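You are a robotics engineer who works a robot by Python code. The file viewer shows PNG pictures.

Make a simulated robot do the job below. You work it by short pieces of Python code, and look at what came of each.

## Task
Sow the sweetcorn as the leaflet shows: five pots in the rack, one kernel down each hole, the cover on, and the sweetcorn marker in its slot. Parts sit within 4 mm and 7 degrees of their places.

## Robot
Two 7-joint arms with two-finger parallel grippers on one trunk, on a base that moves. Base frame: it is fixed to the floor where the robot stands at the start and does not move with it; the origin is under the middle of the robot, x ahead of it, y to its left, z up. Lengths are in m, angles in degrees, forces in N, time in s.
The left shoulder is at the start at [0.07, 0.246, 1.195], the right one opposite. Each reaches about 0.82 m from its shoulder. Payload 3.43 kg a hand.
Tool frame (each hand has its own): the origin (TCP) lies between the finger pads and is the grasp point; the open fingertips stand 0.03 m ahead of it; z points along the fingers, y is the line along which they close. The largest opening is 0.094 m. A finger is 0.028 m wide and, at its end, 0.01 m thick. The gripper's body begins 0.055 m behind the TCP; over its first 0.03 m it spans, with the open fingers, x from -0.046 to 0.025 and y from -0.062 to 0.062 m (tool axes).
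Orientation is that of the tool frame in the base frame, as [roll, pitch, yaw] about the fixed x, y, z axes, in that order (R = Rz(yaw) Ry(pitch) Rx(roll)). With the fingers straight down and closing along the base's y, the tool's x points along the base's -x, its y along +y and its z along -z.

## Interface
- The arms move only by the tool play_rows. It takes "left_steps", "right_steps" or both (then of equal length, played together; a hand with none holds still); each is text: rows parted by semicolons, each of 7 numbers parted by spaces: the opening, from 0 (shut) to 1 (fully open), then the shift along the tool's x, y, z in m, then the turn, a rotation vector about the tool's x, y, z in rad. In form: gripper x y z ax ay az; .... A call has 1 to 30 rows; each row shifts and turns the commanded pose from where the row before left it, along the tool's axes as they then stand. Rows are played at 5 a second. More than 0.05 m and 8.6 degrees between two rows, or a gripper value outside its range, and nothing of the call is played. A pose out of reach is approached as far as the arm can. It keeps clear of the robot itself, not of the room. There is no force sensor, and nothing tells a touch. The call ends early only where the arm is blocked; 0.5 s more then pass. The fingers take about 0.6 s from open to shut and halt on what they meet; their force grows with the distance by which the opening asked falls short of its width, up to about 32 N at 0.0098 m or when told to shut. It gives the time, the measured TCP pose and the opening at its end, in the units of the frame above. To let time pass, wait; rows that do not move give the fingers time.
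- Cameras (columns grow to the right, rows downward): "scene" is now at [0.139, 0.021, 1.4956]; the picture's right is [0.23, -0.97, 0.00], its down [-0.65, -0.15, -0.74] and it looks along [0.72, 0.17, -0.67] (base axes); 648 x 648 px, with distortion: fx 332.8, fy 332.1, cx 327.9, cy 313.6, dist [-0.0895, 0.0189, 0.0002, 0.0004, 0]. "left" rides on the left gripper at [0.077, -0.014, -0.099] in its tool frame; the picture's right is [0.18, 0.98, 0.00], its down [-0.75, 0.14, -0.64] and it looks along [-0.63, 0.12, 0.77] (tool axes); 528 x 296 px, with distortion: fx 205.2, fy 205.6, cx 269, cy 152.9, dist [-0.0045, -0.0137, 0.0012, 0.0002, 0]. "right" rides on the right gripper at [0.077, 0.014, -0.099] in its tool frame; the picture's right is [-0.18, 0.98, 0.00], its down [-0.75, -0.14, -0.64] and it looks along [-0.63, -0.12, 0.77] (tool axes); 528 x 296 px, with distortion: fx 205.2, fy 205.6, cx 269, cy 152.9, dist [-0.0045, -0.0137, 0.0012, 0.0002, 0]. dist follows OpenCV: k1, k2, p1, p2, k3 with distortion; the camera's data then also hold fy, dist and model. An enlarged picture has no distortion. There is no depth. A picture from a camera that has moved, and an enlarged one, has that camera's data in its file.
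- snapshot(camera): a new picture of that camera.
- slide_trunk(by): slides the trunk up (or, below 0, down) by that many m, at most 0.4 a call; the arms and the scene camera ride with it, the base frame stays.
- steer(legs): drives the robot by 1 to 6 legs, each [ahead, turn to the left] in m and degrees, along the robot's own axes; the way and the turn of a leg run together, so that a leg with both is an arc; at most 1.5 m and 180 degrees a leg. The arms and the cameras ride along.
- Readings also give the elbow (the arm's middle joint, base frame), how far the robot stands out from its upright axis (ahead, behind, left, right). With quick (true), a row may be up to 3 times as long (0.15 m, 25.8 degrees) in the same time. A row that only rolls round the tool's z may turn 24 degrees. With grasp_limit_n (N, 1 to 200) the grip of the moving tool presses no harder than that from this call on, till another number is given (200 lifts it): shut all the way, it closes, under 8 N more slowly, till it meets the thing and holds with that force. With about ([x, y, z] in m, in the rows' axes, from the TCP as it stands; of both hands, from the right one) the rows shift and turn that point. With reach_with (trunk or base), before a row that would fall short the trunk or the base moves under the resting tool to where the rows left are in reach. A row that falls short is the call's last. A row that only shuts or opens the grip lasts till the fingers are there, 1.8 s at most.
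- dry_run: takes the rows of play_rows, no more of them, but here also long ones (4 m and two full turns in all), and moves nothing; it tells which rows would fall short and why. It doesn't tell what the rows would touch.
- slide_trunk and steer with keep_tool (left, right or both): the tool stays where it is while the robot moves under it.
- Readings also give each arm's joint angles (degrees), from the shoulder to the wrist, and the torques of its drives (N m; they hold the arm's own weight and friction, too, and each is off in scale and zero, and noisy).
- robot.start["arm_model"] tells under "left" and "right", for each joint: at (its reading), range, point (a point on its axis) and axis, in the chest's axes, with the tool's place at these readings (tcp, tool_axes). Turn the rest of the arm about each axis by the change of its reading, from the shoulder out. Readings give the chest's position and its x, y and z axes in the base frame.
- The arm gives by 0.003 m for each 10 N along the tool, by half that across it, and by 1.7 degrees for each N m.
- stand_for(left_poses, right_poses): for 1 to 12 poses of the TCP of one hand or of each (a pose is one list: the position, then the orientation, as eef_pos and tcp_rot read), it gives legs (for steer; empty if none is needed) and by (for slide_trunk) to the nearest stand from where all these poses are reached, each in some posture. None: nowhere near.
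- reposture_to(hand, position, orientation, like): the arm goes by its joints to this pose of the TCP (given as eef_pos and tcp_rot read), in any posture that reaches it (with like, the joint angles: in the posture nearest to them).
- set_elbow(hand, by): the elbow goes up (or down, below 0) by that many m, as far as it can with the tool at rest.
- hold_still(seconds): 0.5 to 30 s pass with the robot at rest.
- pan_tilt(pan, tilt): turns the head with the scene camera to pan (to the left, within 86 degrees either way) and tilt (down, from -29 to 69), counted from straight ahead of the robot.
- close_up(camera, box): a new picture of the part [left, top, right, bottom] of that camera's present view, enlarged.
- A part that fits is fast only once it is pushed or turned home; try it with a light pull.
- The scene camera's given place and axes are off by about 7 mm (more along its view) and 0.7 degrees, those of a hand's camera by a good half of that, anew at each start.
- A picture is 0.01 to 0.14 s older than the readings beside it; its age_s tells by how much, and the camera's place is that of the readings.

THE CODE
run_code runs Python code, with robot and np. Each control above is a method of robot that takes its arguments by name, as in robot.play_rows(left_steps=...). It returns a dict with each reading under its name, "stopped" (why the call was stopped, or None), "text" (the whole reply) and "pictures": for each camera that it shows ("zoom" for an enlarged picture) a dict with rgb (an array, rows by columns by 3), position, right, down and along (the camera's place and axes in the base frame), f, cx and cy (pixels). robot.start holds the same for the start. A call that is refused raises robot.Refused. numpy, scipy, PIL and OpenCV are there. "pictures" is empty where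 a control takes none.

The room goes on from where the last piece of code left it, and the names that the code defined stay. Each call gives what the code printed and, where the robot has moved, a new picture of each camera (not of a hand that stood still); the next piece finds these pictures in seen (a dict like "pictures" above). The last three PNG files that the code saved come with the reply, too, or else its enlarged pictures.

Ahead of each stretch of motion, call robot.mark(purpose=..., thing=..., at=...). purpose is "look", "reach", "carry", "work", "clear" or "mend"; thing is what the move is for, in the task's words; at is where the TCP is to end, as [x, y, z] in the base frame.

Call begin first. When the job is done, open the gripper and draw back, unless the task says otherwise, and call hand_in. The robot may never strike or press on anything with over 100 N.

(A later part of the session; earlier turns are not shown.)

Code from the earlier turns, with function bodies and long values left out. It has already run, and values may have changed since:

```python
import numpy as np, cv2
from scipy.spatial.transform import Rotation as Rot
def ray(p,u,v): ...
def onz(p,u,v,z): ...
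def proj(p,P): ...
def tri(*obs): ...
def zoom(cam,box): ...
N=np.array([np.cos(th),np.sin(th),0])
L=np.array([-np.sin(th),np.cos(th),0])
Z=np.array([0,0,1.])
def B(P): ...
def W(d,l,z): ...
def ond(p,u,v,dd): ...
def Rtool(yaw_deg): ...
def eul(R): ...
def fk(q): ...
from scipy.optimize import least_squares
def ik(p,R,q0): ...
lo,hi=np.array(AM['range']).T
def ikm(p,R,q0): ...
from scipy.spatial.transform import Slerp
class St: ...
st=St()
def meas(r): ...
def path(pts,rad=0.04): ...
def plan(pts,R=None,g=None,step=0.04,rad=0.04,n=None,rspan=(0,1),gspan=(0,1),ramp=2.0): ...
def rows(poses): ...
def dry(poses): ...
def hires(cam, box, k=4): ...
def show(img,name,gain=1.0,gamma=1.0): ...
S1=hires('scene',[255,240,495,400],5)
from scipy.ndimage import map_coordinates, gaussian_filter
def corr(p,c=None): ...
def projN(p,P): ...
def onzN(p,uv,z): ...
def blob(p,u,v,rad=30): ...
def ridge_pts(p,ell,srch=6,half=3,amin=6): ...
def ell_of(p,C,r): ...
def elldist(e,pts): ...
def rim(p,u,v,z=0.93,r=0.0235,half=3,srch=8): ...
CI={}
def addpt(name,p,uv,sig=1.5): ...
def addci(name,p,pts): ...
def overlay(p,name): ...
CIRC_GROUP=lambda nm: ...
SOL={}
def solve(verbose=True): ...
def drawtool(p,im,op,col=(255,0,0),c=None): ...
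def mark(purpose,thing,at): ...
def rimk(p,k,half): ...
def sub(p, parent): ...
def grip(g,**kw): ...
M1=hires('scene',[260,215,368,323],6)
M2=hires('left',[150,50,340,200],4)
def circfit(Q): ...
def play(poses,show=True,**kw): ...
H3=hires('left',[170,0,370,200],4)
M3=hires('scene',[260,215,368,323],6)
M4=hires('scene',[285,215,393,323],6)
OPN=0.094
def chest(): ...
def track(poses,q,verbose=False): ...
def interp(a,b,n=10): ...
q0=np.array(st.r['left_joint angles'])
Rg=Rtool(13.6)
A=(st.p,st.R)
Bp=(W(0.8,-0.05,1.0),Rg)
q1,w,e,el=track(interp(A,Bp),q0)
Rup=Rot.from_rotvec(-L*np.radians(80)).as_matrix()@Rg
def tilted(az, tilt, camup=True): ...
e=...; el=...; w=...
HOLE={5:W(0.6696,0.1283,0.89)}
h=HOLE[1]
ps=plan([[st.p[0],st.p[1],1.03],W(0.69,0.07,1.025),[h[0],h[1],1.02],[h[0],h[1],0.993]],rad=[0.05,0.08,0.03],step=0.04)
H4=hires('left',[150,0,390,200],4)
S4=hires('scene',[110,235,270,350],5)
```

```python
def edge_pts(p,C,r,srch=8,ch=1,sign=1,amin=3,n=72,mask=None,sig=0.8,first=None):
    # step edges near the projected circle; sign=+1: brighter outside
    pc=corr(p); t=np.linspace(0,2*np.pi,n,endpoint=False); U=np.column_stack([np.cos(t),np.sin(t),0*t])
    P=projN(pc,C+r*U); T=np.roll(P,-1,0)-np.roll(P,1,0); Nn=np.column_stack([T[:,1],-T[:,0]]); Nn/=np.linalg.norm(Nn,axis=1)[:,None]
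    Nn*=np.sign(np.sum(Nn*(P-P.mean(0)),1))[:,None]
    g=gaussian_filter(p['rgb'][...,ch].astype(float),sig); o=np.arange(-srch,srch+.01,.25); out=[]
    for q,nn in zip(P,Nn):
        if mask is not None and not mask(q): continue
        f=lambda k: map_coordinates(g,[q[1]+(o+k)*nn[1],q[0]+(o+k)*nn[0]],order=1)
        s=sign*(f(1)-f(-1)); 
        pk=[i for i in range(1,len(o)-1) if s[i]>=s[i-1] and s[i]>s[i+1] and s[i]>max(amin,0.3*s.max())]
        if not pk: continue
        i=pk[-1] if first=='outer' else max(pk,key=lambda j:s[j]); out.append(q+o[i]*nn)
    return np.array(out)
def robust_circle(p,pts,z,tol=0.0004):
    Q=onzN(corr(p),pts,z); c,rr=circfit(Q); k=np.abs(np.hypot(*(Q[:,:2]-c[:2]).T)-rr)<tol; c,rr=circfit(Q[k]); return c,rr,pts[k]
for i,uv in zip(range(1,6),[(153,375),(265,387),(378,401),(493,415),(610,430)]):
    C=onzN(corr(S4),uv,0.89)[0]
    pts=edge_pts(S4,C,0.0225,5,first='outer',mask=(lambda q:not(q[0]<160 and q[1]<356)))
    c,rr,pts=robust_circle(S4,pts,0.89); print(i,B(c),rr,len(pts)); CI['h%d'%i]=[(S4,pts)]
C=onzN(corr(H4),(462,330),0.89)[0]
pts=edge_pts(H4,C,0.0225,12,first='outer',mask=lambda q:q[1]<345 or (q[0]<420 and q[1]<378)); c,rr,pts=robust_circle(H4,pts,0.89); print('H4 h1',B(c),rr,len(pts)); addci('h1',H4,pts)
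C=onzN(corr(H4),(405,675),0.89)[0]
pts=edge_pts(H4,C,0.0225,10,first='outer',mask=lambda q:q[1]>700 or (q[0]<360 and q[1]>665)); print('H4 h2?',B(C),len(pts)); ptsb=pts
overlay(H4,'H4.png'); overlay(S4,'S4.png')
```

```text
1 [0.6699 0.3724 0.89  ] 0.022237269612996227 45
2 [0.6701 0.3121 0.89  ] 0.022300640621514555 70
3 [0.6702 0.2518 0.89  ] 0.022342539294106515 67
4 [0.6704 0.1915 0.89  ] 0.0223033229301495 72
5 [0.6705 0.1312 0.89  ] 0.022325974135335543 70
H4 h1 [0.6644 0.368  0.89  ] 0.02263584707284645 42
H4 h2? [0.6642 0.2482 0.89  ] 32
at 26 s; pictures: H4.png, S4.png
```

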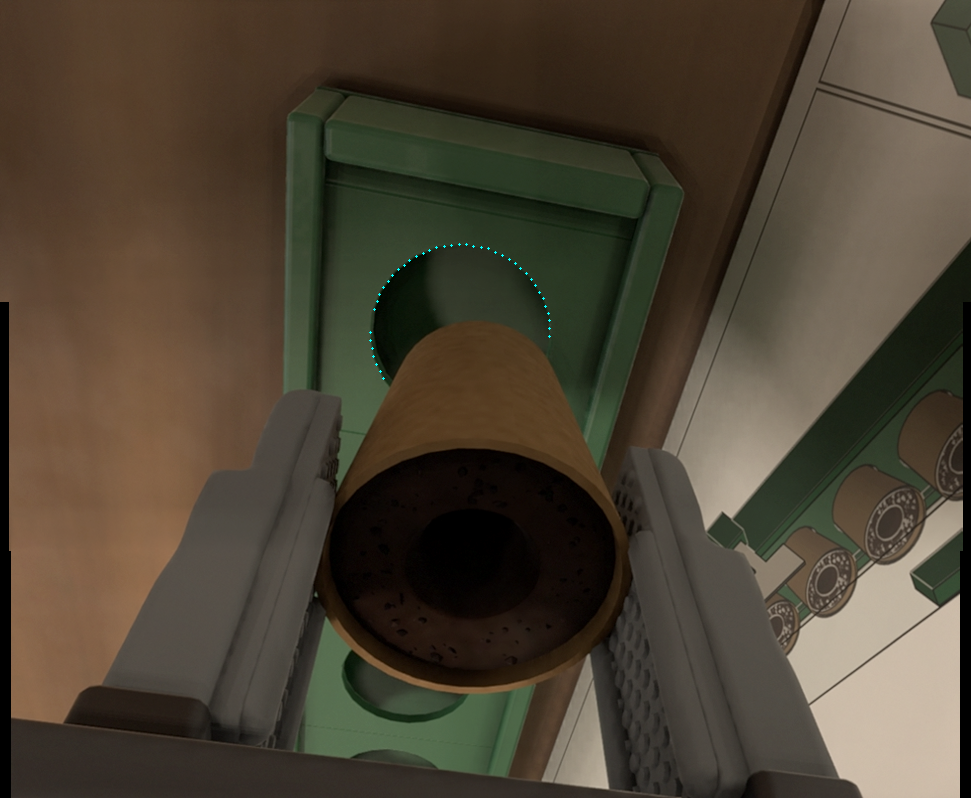

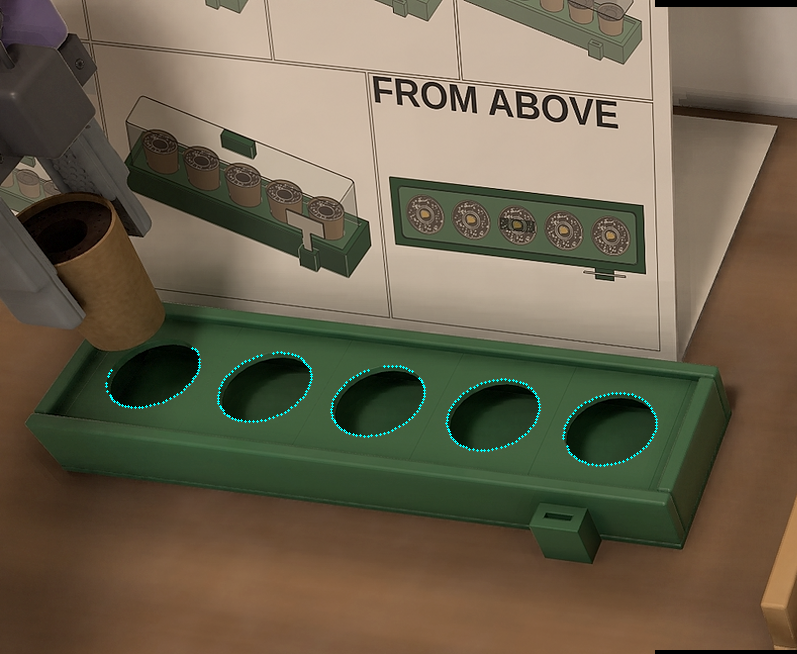

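```python
for v in (S1,M1,M3,M4,S4): print(v['position'],v['along'],v['right'])
c,rr,pts=robust_circle(H4,ptsb,0.89,0.0006); print(B(c),rr,len(pts)); addci('h3',H4,pts)
SOL['Gh']=np.array([0.895,0.0223])
addpt('rkNL',H4,(288,115),2.5); addpt('rkNL',S4,(25,421),1.5)
solve()
```

```text
[ 0.2845 -0.1029  1.4815] [ 0.569   0.233  -0.7887] [ 0.3789 -0.9254 -0.0001]
[ 0.2844 -0.1027  1.482 ] [ 0.5689  0.233  -0.7887] [ 0.379  -0.9254  0.0001]
[ 0.2844 -0.1027  1.4821] [ 0.5689  0.2331 -0.7887] [ 0.3791 -0.9253  0.    ]
[ 0.2844 -0.1028  1.4798] [ 0.5689  0.233  -0.7887] [ 0.3791 -0.9254  0.    ]
[ 0.2846 -0.1026  1.4821] [ 0.5688  0.2329 -0.7888] [ 0.3791 -0.9254  0.0001]
[0.665  0.2469 0.89  ] 0.02249271203025324 32
  circ p1 scene rms 0.43 mean 0.13
  circ p1 left rms 0.63 mean -0.08
  circ p2 left rms 0.58 mean 0.07
  circ p2 scene rms 0.25 mean 0.26
  circ p2 left rms 0.42 mean -0.17
  circ p2 left rms 1.64 mean -0.36
  circ p3 left rms 0.31 mean -0.07
  circ p3 scene rms 0.32 mean 0.14
  circ p3 right rms 0.32 mean 0.04
  circ p3 left rms 0.53 mean -0.10
  circ p4 left rms 0.28 mean -0.08
  circ p4 scene rms 0.33 mean 0.19
  circ p4 right rms 0.34 mean 0.08
  circ p5 scene rms 0.23 mean 0.25
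  circ h1 scene rms 0.28 mean -0.24
  circ h1 left rms 0.60 mean 0.09
  circ h2 scene rms 0.27 mean -0.01
  circ h3 scene rms 0.26 mean 0.10
  circ h3 left rms 0.28 mean -0.10
  circ h4 scene rms 0.24 mean 0.02
  circ h5 scene rms 0.30 mean 0.07
  tool left [2.0098 1.7512]
  tool left [-1.512 -0.1  ]
  tool left [-2.0001  0.5324]
  tool scene [-0.9959 -1.1553]
cost 44.387784784127575
scene [  3.3689  -0.5022 -18.1728] [-0.3964 -0.6414 -0.1896] sd [1.9 2.1 1.8] [0.16 0.14 0.09]
left [1.5212 2.2313 1.2073] [ 0.0935 -0.2341  0.2481] sd [0.6 0.6 1.1] [0.13 0.15 0.14]
right [-1.2652 -0.2285  0.3317] [-0.317  -0.0335 -0.2686] sd [1.6 1.5 1.9] [0.15 0.17 0.14]
  view [ 0.31  0.13 -0.35] [-0.03  0.05  0.  ]
  view [-0.9  -0.18 -0.16] [ 0.02 -0.11 -0.  ]
  view [ 0.18  0.14 -0.01] [-0.02  0.01  0.01]
  view [ 0.25 -0.16  0.46] [ 0.05  0.03 -0.  ]
k4 [ 0.6036 -0.1378  0.8912] [0.8 0.7 1.2]
k5 [ 0.6123 -0.1672  0.8916] [0.8 0.7 1.2]
k3 [ 0.619  -0.081   0.8916] [0.8 0.7 1.2]
k2 [ 0.6152 -0.0585  0.8915] [0.8 0.7 1.2]
padFR [ 0.6288 -0.1933  0.8879] [0.9 0.8 1.3]
padNR [ 0.5903 -0.1936  0.8879] [0.9 0.8 1.2]
rbTL [ 0.609  -0.2359  0.9516] [1.4 0.9 1.8]
rbTR [ 0.6097 -0.2896  0.9516] [1.4 0.9 1.8]
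rbBL [ 0.6065 -0.2363  0.9297] [1.4 0.9 1.9]
rbBR [ 0.6067 -0.2903  0.9296] [1.5 0.9 1.9]
k1 [ 0.6057 -0.0336  0.8915] [0.8 0.7 1.2]
padNL [ 0.5904 -0.0151  0.8878] [0.9 0.8 1.2]
padFL [ 0.6287 -0.0148  0.8878] [0.8 0.8 1.3]
rkNL [0.6222 0.4109 0.8988] [0.8 0.8 1.5]
G h [0.8934 0.0222] [1.2 0.1]
G p [0.9326 0.0243] [1.1 0.1]
p1 [ 0.8113 -0.0193  0.9326] [0.7 0.6]
p2 [ 0.797  -0.106   0.9326] [0.6 0.6]
p3 [ 0.7953 -0.1883  0.9326] [0.7 0.7]
p4 [ 0.7702 -0.2521  0.9326] [0.7 0.8]
p5 [ 0.7821 -0.3264  0.9326] [0.8 1. ]
h1 [0.6646 0.3693 0.8934] [0.7 0.7]
h2 [0.6651 0.3094 0.8934] [0.7 0.7]
h3 [0.6656 0.2495 0.8934] [0.7 0.7]
h4 [0.666  0.1894 0.8934] [0.7 0.7]
h5 [0.6665 0.1294 0.8934] [0.8 0.6]
at 26 s; pictures: none, as the robot has not moved
```

```python
def err(): return meas(st.r)[0]-st.p
for i in range(1,6): HOLE[i]=SOL['h%d'%i].copy()
def potpose(p,rim_uv,bot_uv):
    pc=corr(p); tp,tR=p['tcp']
    def model(x):
        Rr=tR@Rot.from_rotvec([x[3],x[4],0]).as_matrix(); c=tp+tR@x[:3]; return c,Rr
    def f(x):
        c,Rr=model(x); out=[]
        for uv,dz,rad in ((rim_uv,0,0.0251),(bot_uv,0.0647,0.0175)):
            for u in uv:
                o,d=ray(pc,*u); cc=c+Rr[:,2]*dz; Q=o+d*((cc-o)@Rr[:,2])/(d@Rr[:,2]); out.append((np.linalg.norm(Q-cc)-rad)*1000)
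        return np.r_[out,x[3:]*3]
    s=least_squares(f,[0,0,0.001,0,0]); c,Rr=model(s.x)
    print('rim in tool mm',s.x[:3]*1000,'tilt deg',np.degrees(s.x[3:]),'bottom in tool mm',(tR.T@(c+Rr[:,2]*0.0647-tp))*1000,'res',s.fun.round(1)); return s.x
potpose(H4,[(470,439),(468,694),(316,570),(630,575),(360,470),(585,478),(360,655),(580,657)],[(478,321),(425,341),(535,342)])
h=HOLE[1]; tgt=np.array([h[0],h[1],0.9335])-N*0.0005-err()
mark('carry','pot',[h[0],h[1],0.9335])
r=play(plan([[tgt[0],tgt[1],0.975],tgt],step=0.018,rad=0.01))
H5=hires('left',[170,20,370,200],4); show(H5['rgb'],'H5.png',1.5,0.75)
S5=hires('scene',[90,235,198,343],6); show(S5['rgb'],'S5.png',1.4,0.8)
```

```text
rim in tool mm [-1.1391  0.9291  2.0883] tilt deg [-0.9872  0.3574] bottom in tool mm [-0.7356  2.0438 66.7774] res [-0.1  0.5 -0.6 -0.1  0.3  0.   0.1 -0.5  0.1 -0.   0.1 -0.1  0. ]
t 27.2 stop None cmd [0.6634 0.368  0.9351] err mm [0.687  1.1191 0.    ] rot err [-0.22  0.05  0.1 ] open 0.0493 q [135.5, 131.2, 68.7, 86.5, -73.6, -128.5, -54.9] elbow [0.3458 0.2793 1.0676]
at 27 s; pictures: scene, left, H5.png, S5.png
```

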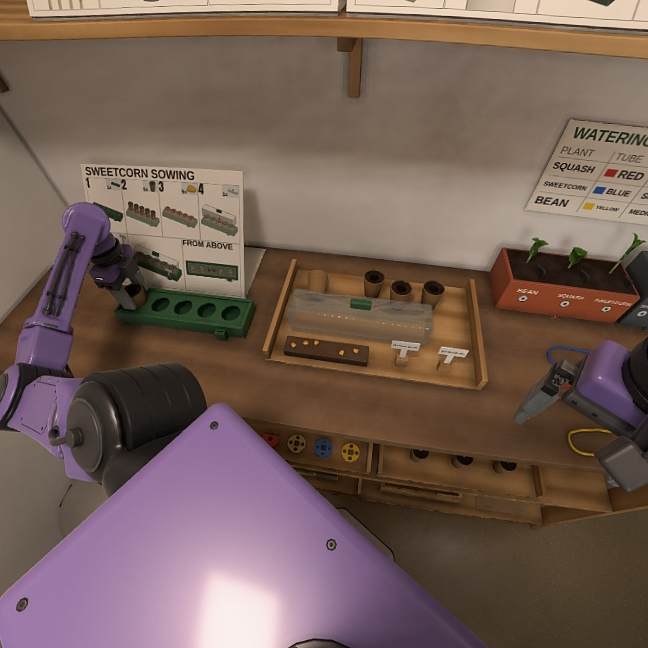

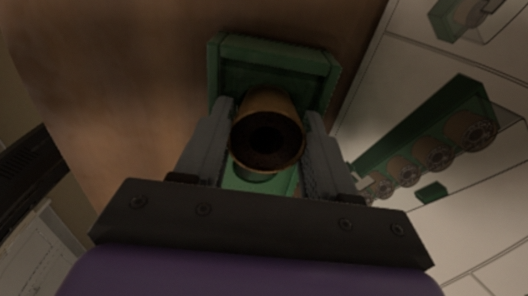

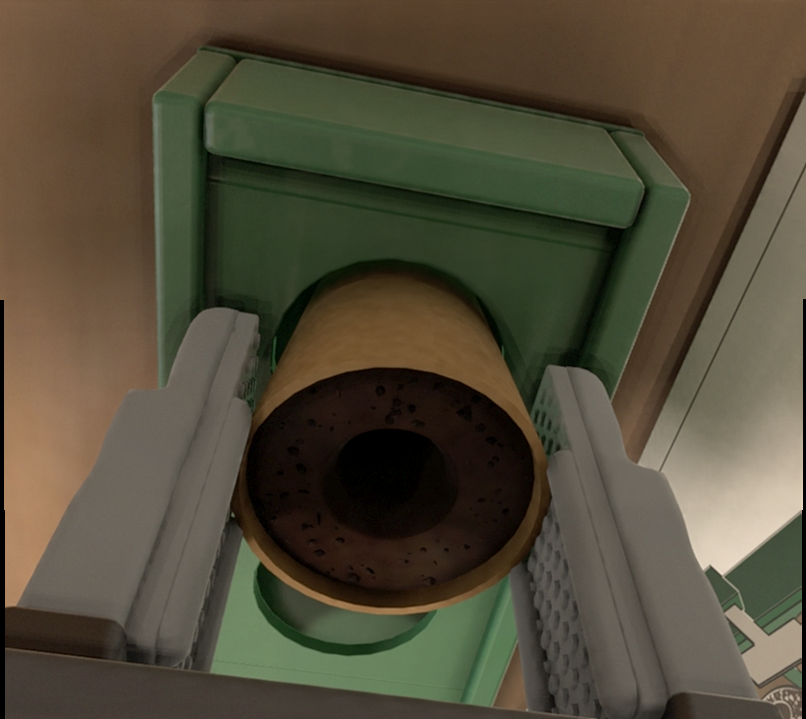

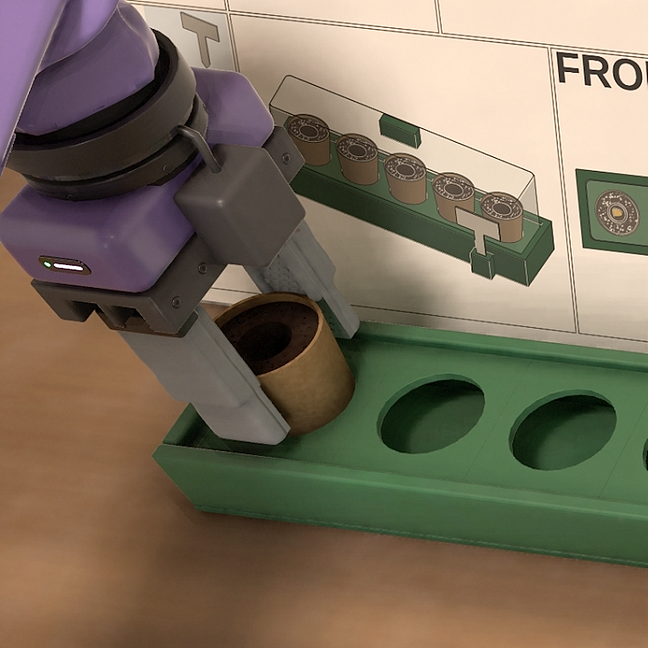

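```python
RT,RB,HP=0.0251,0.0175,0.0647; ZT=0.8680
tt=np.linspace(0,2*np.pi,64,endpoint=False)
def cone_pts(c,a):
    u=np.cross(a,[0.3,0.2,1.0]); u/=np.linalg.norm(u); v=np.cross(a,u); U=np.outer(np.cos(tt),u)+np.outer(np.sin(tt),v)
    return np.vstack([c+RT*U,c-a*HP+RB*U])
def hull_res(p,c,a,uv):
    h=cv2.convexHull(projN(corr(p),cone_pts(c,a)).astype(np.float32)); hp=h[:,0,:].astype(float); out=[]
    A=hp; Bq=np.roll(hp,-1,0); E=Bq-A
    for u in uv:
        u=np.array(u,float); t=np.clip(((u-A)*E).sum(1)/np.maximum((E*E).sum(1),1e-9),0,1); d=np.linalg.norm(A+t[:,None]*E-u,axis=1).min()
        out.append(d*(-1 if cv2.pointPolygonTest(h,(float(u[0]),float(u[1])),False)>0 else 1))
    return out
def drawcone(p,c,a,im):
    h=cv2.convexHull(projN(corr(p),cone_pts(c,a)).astype(np.float32)); cv2.polylines(im,[np.round(h*16).astype(np.int32)],True,(0,255,255),1,cv2.LINE_AA,4)
al=np.arctan((RT-RB)/HP)
def lying(x):
    hd=np.cos(x[2])*N+np.sin(x[2])*L; return W(x[0],x[1],ZT+RT*np.cos(al)), hd*np.cos(al)+Z*np.sin(al)
obs=[(M3,[(291,375),(291,420),(292,450),(407,372),(397,420),(389,458),(305,345),(350,332),(390,341)]),(M2,[(200,240),(300,243),(410,246),(165,401),(260,425),(355,449),(135,320)]),(H3,[(534,5),(517,110),(501,205),(189,30),(198,115),(250,156),(370,186),(480,215)])]
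s=least_squares(lambda x:np.concatenate([hull_res(p,*lying(x),uv) for p,uv in obs]),[0.815,-0.05,0.08],x_scale=[.001,.001,.02],diff_step=1e-3)
print(s.x,np.degrees(s.x[2]),s.fun.round(1)); LC,LA=lying(s.x); lhead=np.degrees(s.x[2])
beta=10
Rg=tilted(lhead,-beta); print(B(Rg[:,0]),B(Rg[:,2]))
GP=LC-LA*0.020; TG=GP-Rg[:,2]*0.017; print('grip point',B(GP),'tcp',B(TG),'camera far',B(TG+Rg@np.array([0.101,-0.014,-0.112])),'tip low',B(TG+Rg@np.array([0.014,0,0.03])))
pre=TG+Z*0.075
sv=(st.p,st.R,st.g); 
ps=plan([[st.p[0],st.p[1],1.01],W(0.69,0.04,1.01),pre+Z*0.02,pre],Rg,g=0.70,rad=[0.04,0.08,0.02],rspan=(0.15,0.85),gspan=(0.3,0.6)); print(len(ps)); dry(ps)
```

```text
[ 0.8141 -0.0494  0.0925] 5.3020541967909915 [-1.   0.1 -0.2 -0.8  0.1  0.9 -4.8 -1.4  2.2  0.9 -0.3 -1.3  1.2 -0.4
 -2.1 -7.1 -0.  -1.2 -1.6  2.5  1.6 -0.3 -1.8 -1.8]
[ 0.9806  0.091  -0.1736] [-0.1729 -0.016  -0.9848]
grip point [ 0.7943 -0.0512  0.8906] tcp [ 0.7972 -0.0509  0.9073] camera far [ 0.9143 -0.026   1.0001] tip low [ 0.8058 -0.0501  0.8754]
19
every row is in reach
at 27 s; pictures: scene
```

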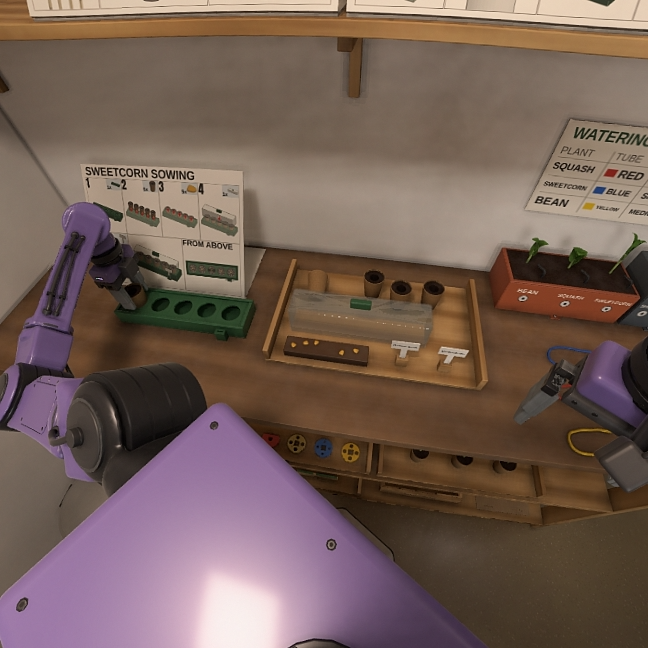

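```python
mark('clear','pot',[st.p[0],st.p[1],1.0])
r=play([(st.p.copy(),st.R.copy(),0.059/OPN)]*1)
mark('mend','tipped pot',TG)
ps=plan([[st.p[0],st.p[1],1.01],W(0.69,0.04,1.01),pre+Z*0.02,pre],Rg,g=0.70,rad=[0.04,0.08,0.02],rspan=(0.15,0.85),gspan=(0.3,0.6))
r=play(ps)
H6=hires('left',[150,0,390,200],4); show(H6['rgb'],'H6.png',1.3,0.8)
S6=hires('scene',[110,235,270,350],5); show(S6['rgb'],'S6.png',1.4,0.8)
```

```text
t 28.1 stop None cmd [0.6634 0.368  0.9351] err mm [-0.1015 -0.4391 -1.4   ] rot err [-0.22  0.05  0.1 ] open 0.0602 q [135.4, 131.4, 68.6, 86.7, -73.6, -128.4, -54.8] elbow [0.3458 0.2793 1.0676]
t 32.4 stop None cmd [ 0.7972 -0.0509  0.9823] err mm [-0.6538 -0.4096 -0.5371] rot err [-0.38  0.19 -0.15] open 0.0661 q [116.0, 62.1, 49.4, 79.7, -36.8, -98.9, -103.2] elbow [0.5693 0.1544 1.2479]
at 32 s; pictures: scene, left, H6.png, S6.png
```

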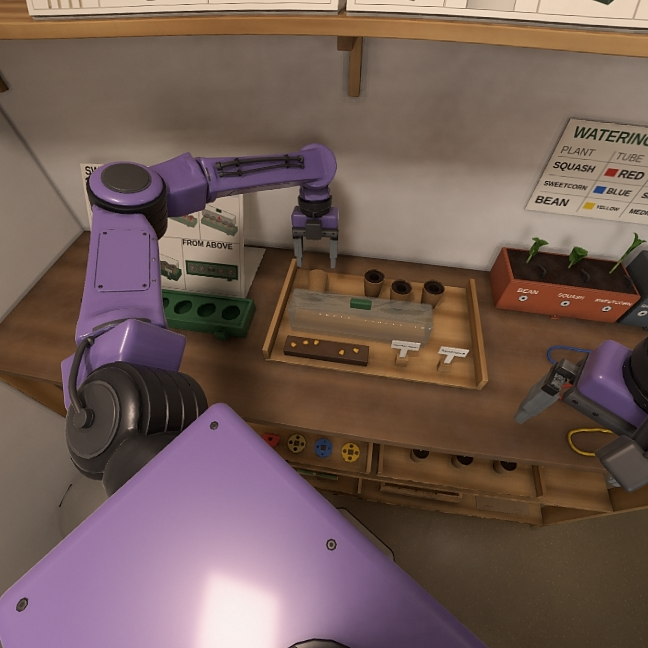

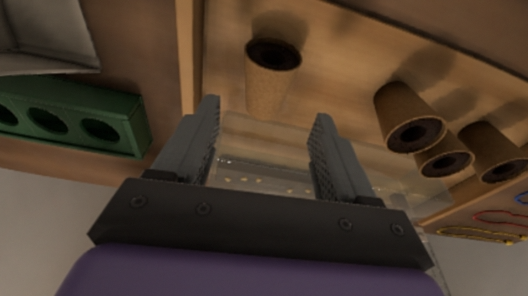

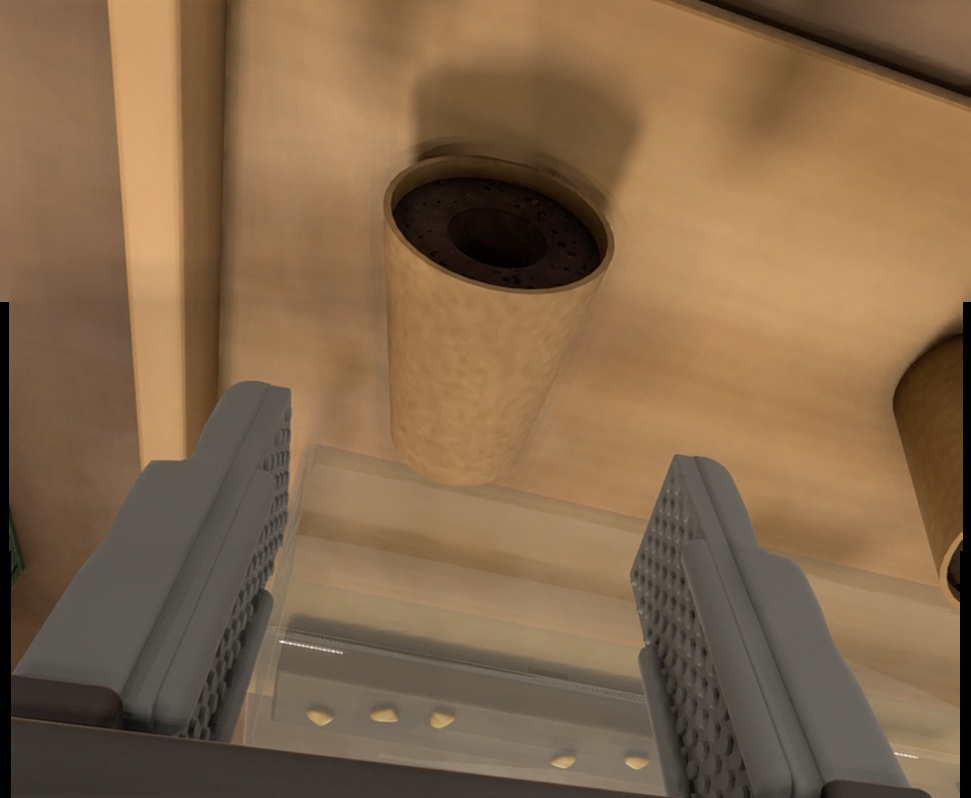

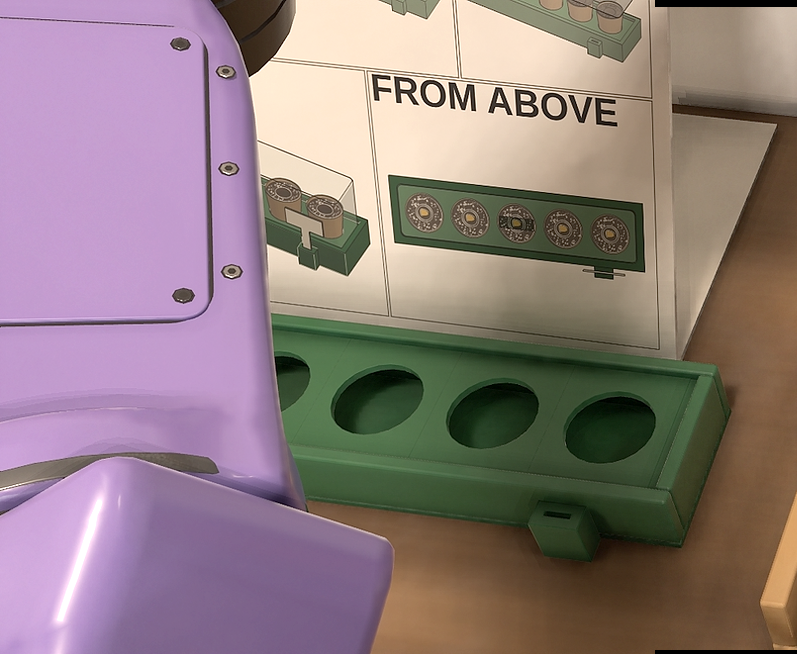

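```python
for k,uv in {'k1':(320,716),'k2':(385,714),'k3':(442,719),'k4':(564,761),'k5':(637,762)}.items(): addpt(k,H6,uv,1.2)
H6b=hires('left',[370,100,528,190],4); H6c=hires('left',[0,80,160,165],4)
m=sub(H6b,H6)
for k in ('p3','p4'):
    pts=rimk(H6b,k,4); addci(k,H6,np.array([m(*u) for u in pts])); print(k,len(pts))
m=sub(H6c,H6)
for k in ('h4','h5'):
    pts=edge_pts(H6c,SOL[k],0.0222,9,first='outer'); c,rr,pts=robust_circle(H6c,pts,SOL[k][2],0.0007); print(k,B(c),rr,len(pts)); addci(k,H6,np.array([m(*u) for u in pts]))
solve()
obs=obs[:3]+[(H6,[(384,215),(460,155),(614,245),(560,172),(387,330),(391,430),(575,345),(530,430),(460,486)])]
s=least_squares(lambda x:np.concatenate([hull_res(p,*lying(x),uv) for p,uv in obs]),s.x,x_scale=[.001,.001,.02],diff_step=1e-3,loss='soft_l1')
print(s.x,np.degrees(s.x[2]),s.fun.round(1)); LC,LA=lying(s.x)
im=H6['rgb'].copy(); drawcone(H6,LC,LA,im); show(im,'H6.png',1.2,0.8)
```

```text
p3 72
p4 56
h4 [0.6655 0.1884 0.8934] 0.02183138272610472 72
h5 [0.6657 0.1289 0.8934] 0.02192799987859684 72
  circ p1 scene rms 0.39 mean 0.16
  circ p1 left rms 0.63 mean -0.15
  circ p2 left rms 0.59 mean -0.07
  circ p2 scene rms 0.25 mean 0.24
  circ p2 left rms 0.42 mean -0.15
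  circ p2 left rms 1.66 mean -0.39
  circ p3 left rms 0.30 mean -0.09
  circ p3 scene rms 0.24 mean 0.15
  circ p3 right rms 0.31 mean 0.07
  circ p3 left rms 0.54 mean -0.08
  circ p3 left rms 0.44 mean 0.14
  circ p4 left rms 0.26 mean -0.06
  circ p4 scene rms 0.32 mean 0.21
  circ p4 right rms 0.29 mean 0.09
  circ p4 left rms 0.31 mean -0.04
  circ p5 scene rms 0.23 mean 0.25
  circ h1 scene rms 0.30 mean -0.14
  circ h1 left rms 0.65 mean 0.10
  circ h2 scene rms 0.28 mean 0.11
  circ h3 scene rms 0.26 mean 0.20
  circ h3 left rms 0.29 mean -0.14
  circ h4 scene rms 0.26 mean 0.12
  circ h4 left rms 0.47 mean -0.27
  circ h5 scene rms 0.31 mean 0.17
  circ h5 left rms 0.61 mean -0.18
  tool left [3.6714 2.8059]
  tool left [-2.4922  1.2626]
  tool left [-2.6335  1.0497]
  tool scene [ 0.2225 -0.0192]
cost 53.64042737979931
scene [  3.8659  -0.9468 -18.7475] [-0.4004 -0.7318 -0.1831] sd [1.6 1.9 1.4] [0.15 0.11 0.06]
left [2.1983 2.1759 0.2799] [ 0.0637 -0.4745  0.0732] sd [0.4 0.5 0.7] [0.08 0.09 0.07]
right [-0.9594  0.0964 -0.3536] [-0.2655  0.0078 -0.2679] sd [1.4 1.5 1.6] [0.14 0.16 0.13]
  view [ 0.48  0.17 -0.62] [-0.03  0.06  0.  ]
  view [-1.21 -0.23 -0.02] [ 0.03 -0.07  0.02]
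  view [ 0.17 -0.12  0.01] [ 0.   -0.03 -0.02]
  view [ 0.13  0.17 -0.07] [-0.03  0.01  0.01]
  view [ 0.08 -0.23  0.48] [ 0.05  0.02 -0.  ]
k4 [ 0.603  -0.1373  0.8928] [0.5 0.5 0.8]
k5 [ 0.6117 -0.1667  0.8932] [0.5 0.5 0.8]
k3 [ 0.6184 -0.0805  0.8931] [0.5 0.5 0.8]
k2 [ 0.6146 -0.058   0.8929] [0.5 0.5 0.8]
padFR [ 0.6281 -0.1927  0.8895] [0.6 0.7 0.9]
padNR [ 0.5896 -0.1931  0.8894] [0.7 0.7 0.8]
rbTL [ 0.6085 -0.2352  0.9528] [1.2 0.7 1.6]
rbTR [ 0.6092 -0.2889  0.9528] [1.3 0.7 1.6]
rbBL [ 0.606  -0.2356  0.9309] [1.3 0.7 1.7]
rbBR [ 0.6062 -0.2896  0.9309] [1.3 0.7 1.7]
k1 [ 0.6051 -0.0332  0.893 ] [0.5 0.5 0.8]
padNL [ 0.5897 -0.0147  0.8894] [0.7 0.6 0.8]
padFL [ 0.6282 -0.0144  0.8894] [0.6 0.6 0.9]
rkNL [0.6217 0.4115 0.9001] [0.7 0.7 1.2]
G h [0.8947 0.0221] [0.8 0.1]
G p [0.9336 0.0243] [0.7 0.1]
p1 [ 0.8108 -0.0187  0.9336] [0.4 0.4]
p2 [ 0.7965 -0.1053  0.9336] [0.4 0.4]
p3 [ 0.7947 -0.1875  0.9336] [0.4 0.4]
p4 [ 0.7697 -0.2513  0.9336] [0.4 0.5]
p5 [ 0.7815 -0.3256  0.9336] [0.6 0.7]
h1 [0.664  0.3699 0.8947] [0.5 0.6]
h2 [0.6645 0.31   0.8947] [0.6 0.6]
h3 [0.665  0.2501 0.8947] [0.5 0.5]
h4 [0.6654 0.19   0.8947] [0.5 0.5]
h5 [0.6659 0.13   0.8947] [0.4 0.5]
[ 0.8134 -0.0488  0.0962] 5.511847459339029 [-0.6  0.7  0.5 -1.3 -0.9 -0.2 -2.8  0.6  3.6 -0.8 -2.1 -3.3  3.6  1.9
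  0.2 -7.6  2.   0.6 -0.5  2.5  1.8  0.1 -1.1 -0.7  0.1 -0.7 -2.1  3.8
  3.8  5.7  2.4 -2.   1.3]
at 32 s; pictures: H6.png
```

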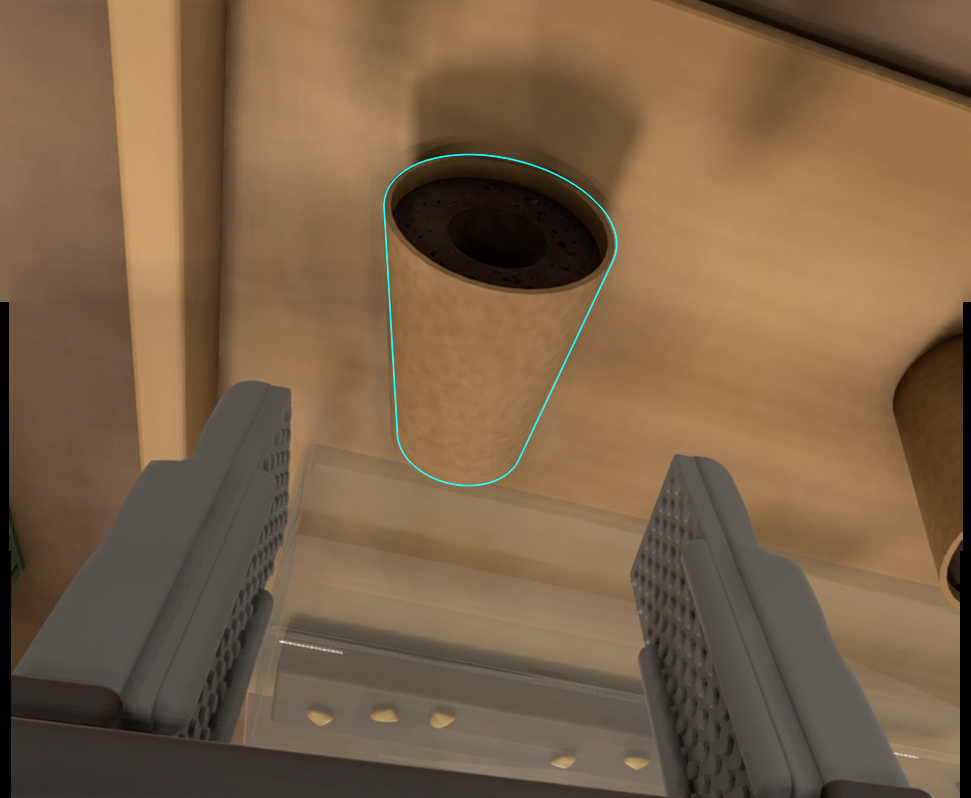

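```python
ZT=0.8692; LC,LA=lying(s.x); lhead=np.degrees(s.x[2])
for i in range(1,6): HOLE[i]=SOL['h%d'%i].copy()
GP=LC-LA*0.020; TG=GP-Rg[:,2]*0.017
mark('mend','tipped pot',TG)
ps=plan([TG-err()*np.array([1,1,0.5])],step=0.022)
ps+=[(ps[-1][0],ps[-1][1],x/OPN) for x in (0.058,0.051,0.0457,0.0457)]
r=play(ps)
H7=hires('left',[170,0,370,200],4); show(H7['rgb'],'H7.png',1.3,0.8)
M7=hires('scene',[260,215,368,323],6); show(M7['rgb'],'M7.png',1.3,0.8)
```

```text
t 35.4 stop None cmd [ 0.7973 -0.05    0.9088] err mm [-0.3312 -1.0795 -1.1056] rot err [-0.44  0.06 -0.13] open 0.0481 q [106.9, 59.7, 48.1, 76.8, -41.2, -86.6, -110.4] elbow [0.5799 0.1393 1.2254]
at 35 s; pictures: scene, left, H7.png, M7.png
```

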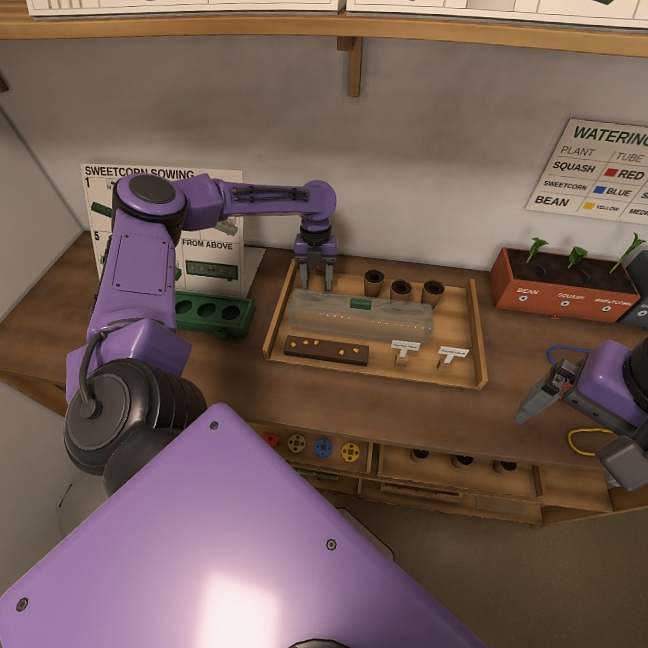

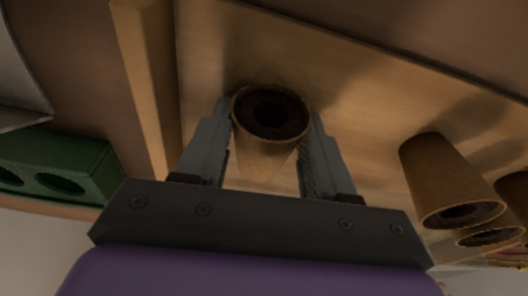

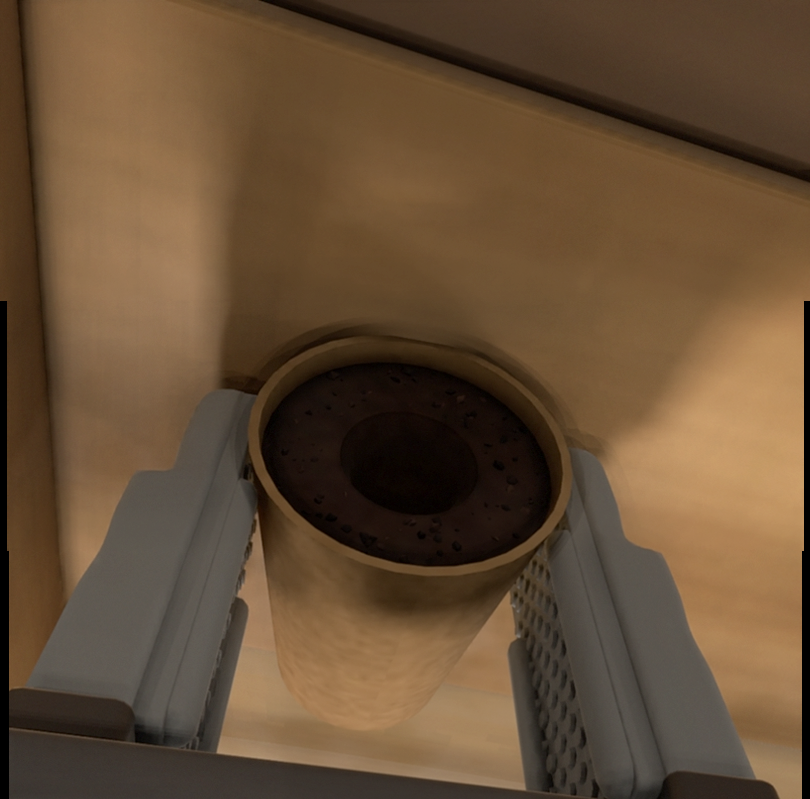

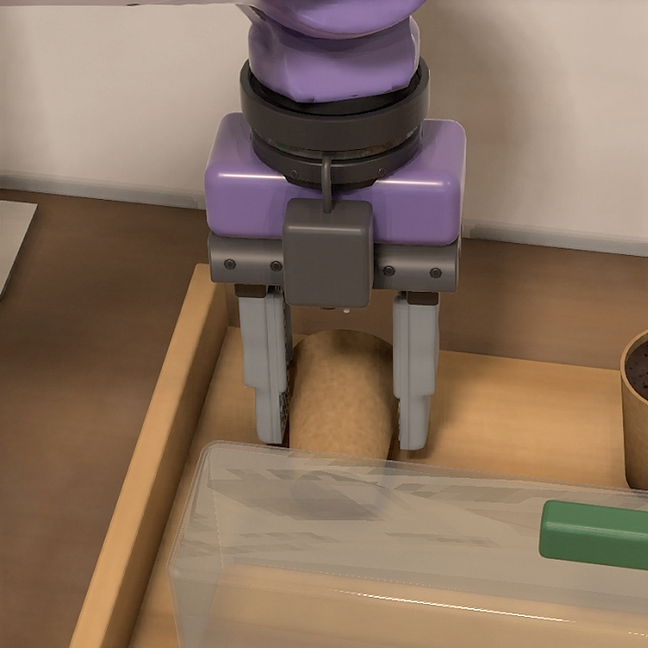

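```python
def timed(n,ramp=2.0):
    w=np.array([min(1,(i+.5)/ramp,(n-i-.5)/ramp) for i in range(n)]); return np.cumsum(w)/w.sum()
def planf(pts,Rf,n,rad=0.04,g=None,ramp=2.0):
    P,s_=path([st.p]+list(pts),rad); out=[]
    for x in timed(n,ramp): out.append((np.array([np.interp(x*s_[-1],s_,P[:,k]) for k in range(3)]),Rf(x),st.g if g is None else g))
    return out
def chk(ps):
    p0,R0_=st.p,st.R; a=b=0
    for p,R,g in ps: a=max(a,np.linalg.norm(p-p0)); b=max(b,np.degrees(np.linalg.norm(Rot.from_matrix(R0_.T@R).as_rotvec()))); p0,R0_=p,R
    print('rows',len(ps),'max step %.3f turn %.1f'%(a,b))
az0=5.3
cl=lambda x:float(np.clip(x,0,1))
Rf=lambda x: tilted(az0+(90-az0)*cl((x-0.18)/0.62),-10+80*cl((x-0.3)/0.7))
end=HOLE[2]+Z*0.10-L*0.016
ps=planf([[st.p[0],st.p[1],1.03],W(0.69,0.03,1.035),end+Z*0.025,end],Rf,27,rad=[0.05,0.06,0.03]); chk(ps); dry(ps)
q,w,e,el=track([(p,R) for p,R,g in ps],np.array(st.r['left_joint angles']),True)
```

```text
rows 27 max step 0.020 turn 7.1
every row is in reach
[ 108.   60.   48.   77.  -41.  -87. -110.] 0.0 [0.5811 0.1397 1.2268]
[ 110.   60.   48.   78.  -40.  -90. -108.] 0.0 [0.5788 0.1433 1.2319]
[ 112.   61.   48.   79.  -39.  -93. -106.] 0.0 [0.5759 0.1473 1.2384]
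[ 115.   62.   48.   79.  -38.  -96. -105.] 0.0 [0.5732 0.1506 1.2446]
[ 118.   62.   48.   80.  -36. -100. -103.] 0.0 [0.5703 0.1538 1.2507]
[ 121.   64.   48.   82.  -35. -102.  -98.] 0.0 [0.5644 0.1624 1.2557]
[ 126.   67.   46.   86.  -35. -105.  -91.] 0.0 [0.5539 0.1791 1.2562]
[ 130.   72.   45.   91.  -36. -107.  -83.] 0.0 [0.5405 0.1997 1.2494]
[ 133.   79.   45.   98.  -40. -109.  -74.] 0.0 [0.5238 0.2222 1.2343]
[ 136.   86.   47.  106.  -47. -112.  -63.] 0.0 [0.5055 0.2421 1.2132]
[ 136.   92.   49.  113.  -51. -117.  -53.] 0.0 [0.4882 0.2563 1.1918]
[ 135.   97.   52.  118.  -55. -123.  -44.] 0.0 [0.4721 0.2662 1.1739]
[ 133.  101.   55.  122.  -57. -128.  -35.] 0.0 [0.4575 0.2733 1.161 ]
[ 131.  104.   57.  125.  -60. -133.  -28.] 0.0 [0.445  0.2787 1.1531]
[ 127.  106.   60.  127.  -61. -137.  -21.] 0.0 [0.4353 0.2827 1.1498]
[ 124.  107.   62.  128.  -63. -141.  -15.] 0.0 [0.4283 0.2859 1.1502]
[ 120.  108.   65.  128.  -64. -145.   -8.] 0.0 [0.4233 0.2884 1.1535]
[ 114.  108.   68.  127.  -63. -149.   -1.] 0.0 [0.4203 0.2905 1.1596]
[ 108.  107.   71.  126.  -62. -153.    7.] 0.0 [0.4195 0.2918 1.1681]
[ 100.  107.   76.  124.  -60. -157.   14.] 0.0 [0.4209 0.2922 1.1789]
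[  91.  106.   82.  121.  -56. -161.   22.] 0.0 [0.4245 0.2913 1.1915]
[  87.  107.   83.  121.  -61. -161.   20.] 0.0 [0.4184 0.2936 1.195 ]
[  84.  108.   83.  120.  -67. -159.   18.] 0.0 [0.4128 0.2956 1.1982]
[  82.  109.   82.  119.  -73. -157.   15.] 0.0 [0.4078 0.2973 1.2013]
[  79.  109.   80.  118.  -80. -154.   13.] 0.0 [0.4067 0.2976 1.2035]
[  76.  108.   79.  116.  -84. -153.   15.] 0.0 [0.4148 0.2948 1.2045]
[  74.  107.   79.  116.  -84. -153.   16.] 0.0 [0.4196 0.293  1.2055]
at 35 s; pictures: scene
```

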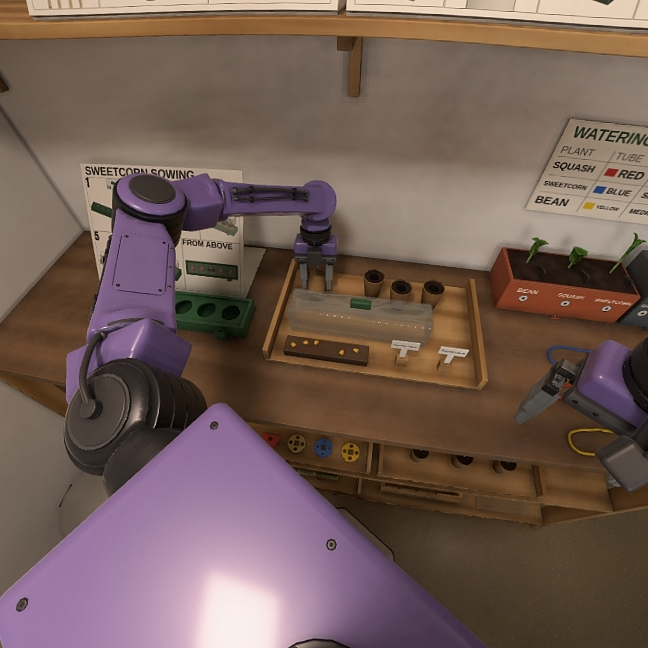

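```python
mark('mend','tipped pot',HOLE[2]+Z*0.035-L*0.016)
r=play(ps)
H8=hires('left',[150,0,390,200],4); show(H8['rgb'],'H8.png',1.3,0.8)
S8=hires('scene',[110,215,270,350],5); show(S8['rgb'],'S8.png',1.4,0.8)
```

```text
t 41.4 stop None cmd [0.6645 0.294  0.9947] err mm [-0.274   0.0274 -0.5076] rot err [ 0.29  0.07 -0.1 ] open 0.0481 q [80.7, 106.9, 73.5, 115.4, -84.2, -155.0, 16.7] elbow [0.4181 0.2936 1.1981]
at 41 s; pictures: scene, left, H8.png, S8.png
```

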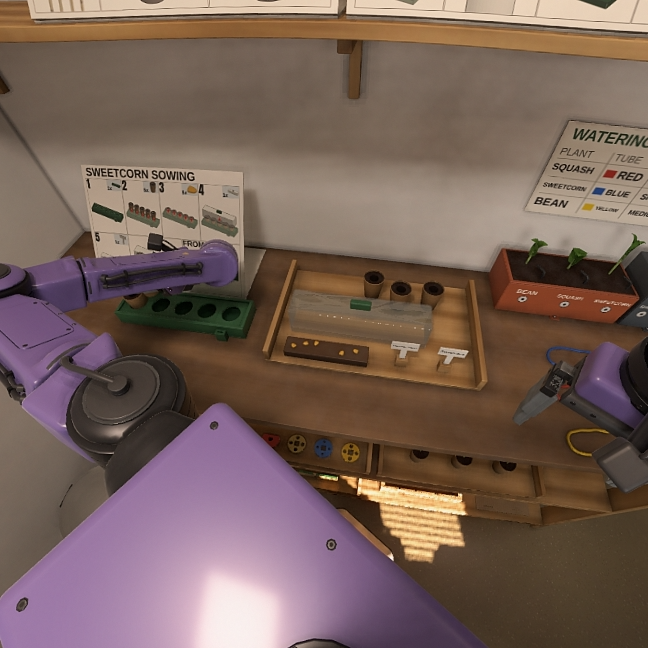

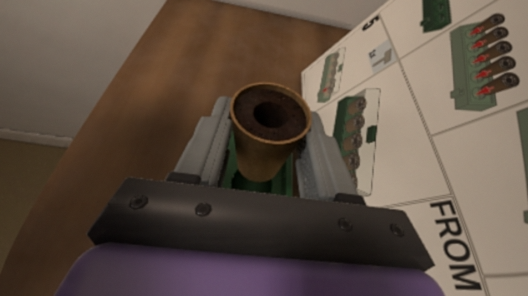

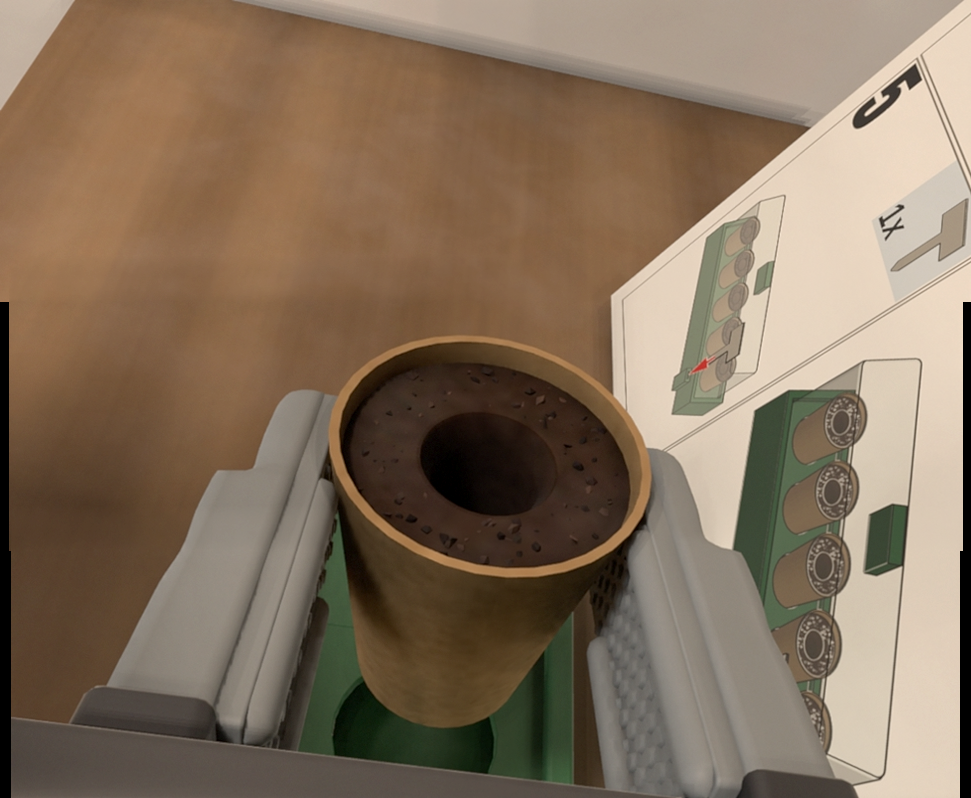

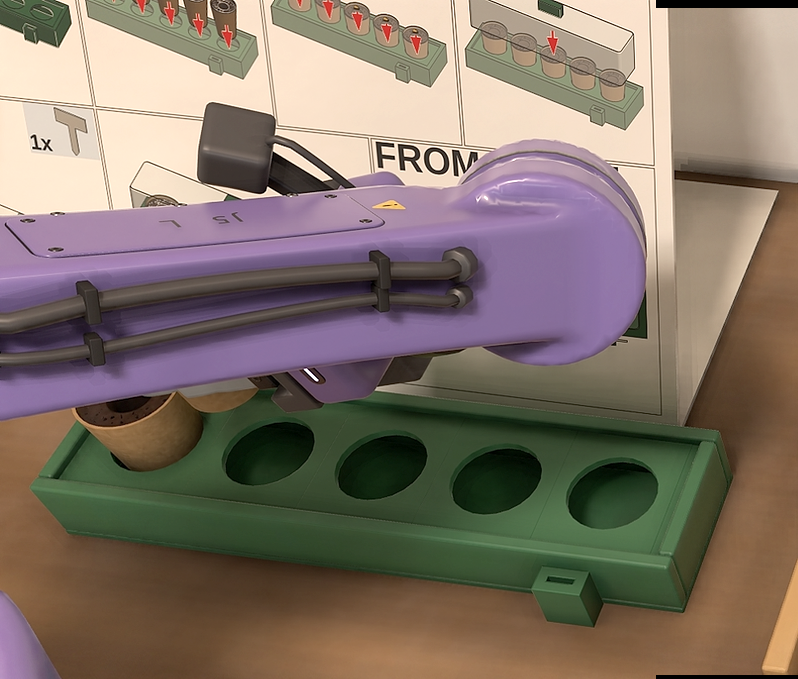

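```python
def potpose2(p,rim_uv,sil_uv,c0,a0):
    pc=corr(p)
    def model(x): 
        a=Rot.from_rotvec(x[3:]).as_matrix()@a0; return c0+x[:3],a
    def f(x):
        c,a=model(x); out=[]
        for u in rim_uv:
            o,d=ray(pc,*u); Q=o+d*((c-o)@a)/(d@a); out.append((np.linalg.norm(Q-c)-RT)*5000)
        return np.r_[out,hull_res(p,c,a,sil_uv),x[3:]*1]
    s=least_squares(f,np.full(6,1e-4),x_scale=[.001]*3+[.02]*3,jac=lambda x:np.column_stack([(f(x+e)-f(x-e))/(2*np.linalg.norm(e)) for e in np.diag([1e-4]*3+[2e-3]*3)])); print(s.fun.round(1)); return model(s.x)
tp,tR=H8['tcp']
c,a=potpose2(H8,[(462,336),(328,440),(651,485),(530,577),(370,362),(570,370),(400,543),(610,551)],[(385,708),(445,726),(500,704),(350,600),(357,660),(560,630),(520,680)],tp+tR@np.array([0.019,0,0.011]),Z)
print('rim',B(c),'axis',B(a),'bottom',B(c-a*HP),'hole',B(HOLE[2]),'rim in tool',tR.T@(c-tp))
bot=c-a*HP
dz=0.879-bot[2]
mid=c-a*(HP-0.008)
dxy=(HOLE[2]-mid)*np.array([1,1,0])
for nm,q_ in {'tip':(-0.014,0,0.03),'box':(-0.046,0,-0.055),'box2':(-0.046,0,-0.11),'body':(-0.025,0,-0.055),'ring':(-0.042,0,-0.13),'wrist':(-0.05,0,-0.19)}.items(): print(nm,B(tp+dxy+Z*dz+tR@np.array(q_)))
im=H8['rgb'].copy(); drawcone(H8,c,a,im)
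for i in (2,): cv2.polylines(im,[np.round(projN(corr(H8),HOLE[i]+0.0221*np.column_stack([np.cos(tt),np.sin(tt),0*tt]))).astype(np.int32)],True,(255,0,0),1)
show(im,'H8.png',1.3,0.8)
```

```text
[ 2.4  0.6  1.  -0.2  0.4 -3.7 -0.3 -0.6 -0.1 -2.2 -0.1 -0.3  0.7  2.6
  1.1 -0.1 -0.   0.1]
rim [0.6643 0.3132 1.0068] axis [0.0096 0.0648 0.9978] bottom [0.6637 0.309  0.9423] hole [0.6645 0.31   0.8947] rim in tool [ 0.0183 -0.      0.0137]
tip [0.6651 0.3181 0.9076]
box [0.665  0.2273 0.9062]
box2 [0.6649 0.1755 0.9247]
body [0.665  0.2344 0.9259]
ring [0.6648 0.158  0.9352]
wrist [0.6647 0.0988 0.9479]
at 41 s; pictures: H8.png
```

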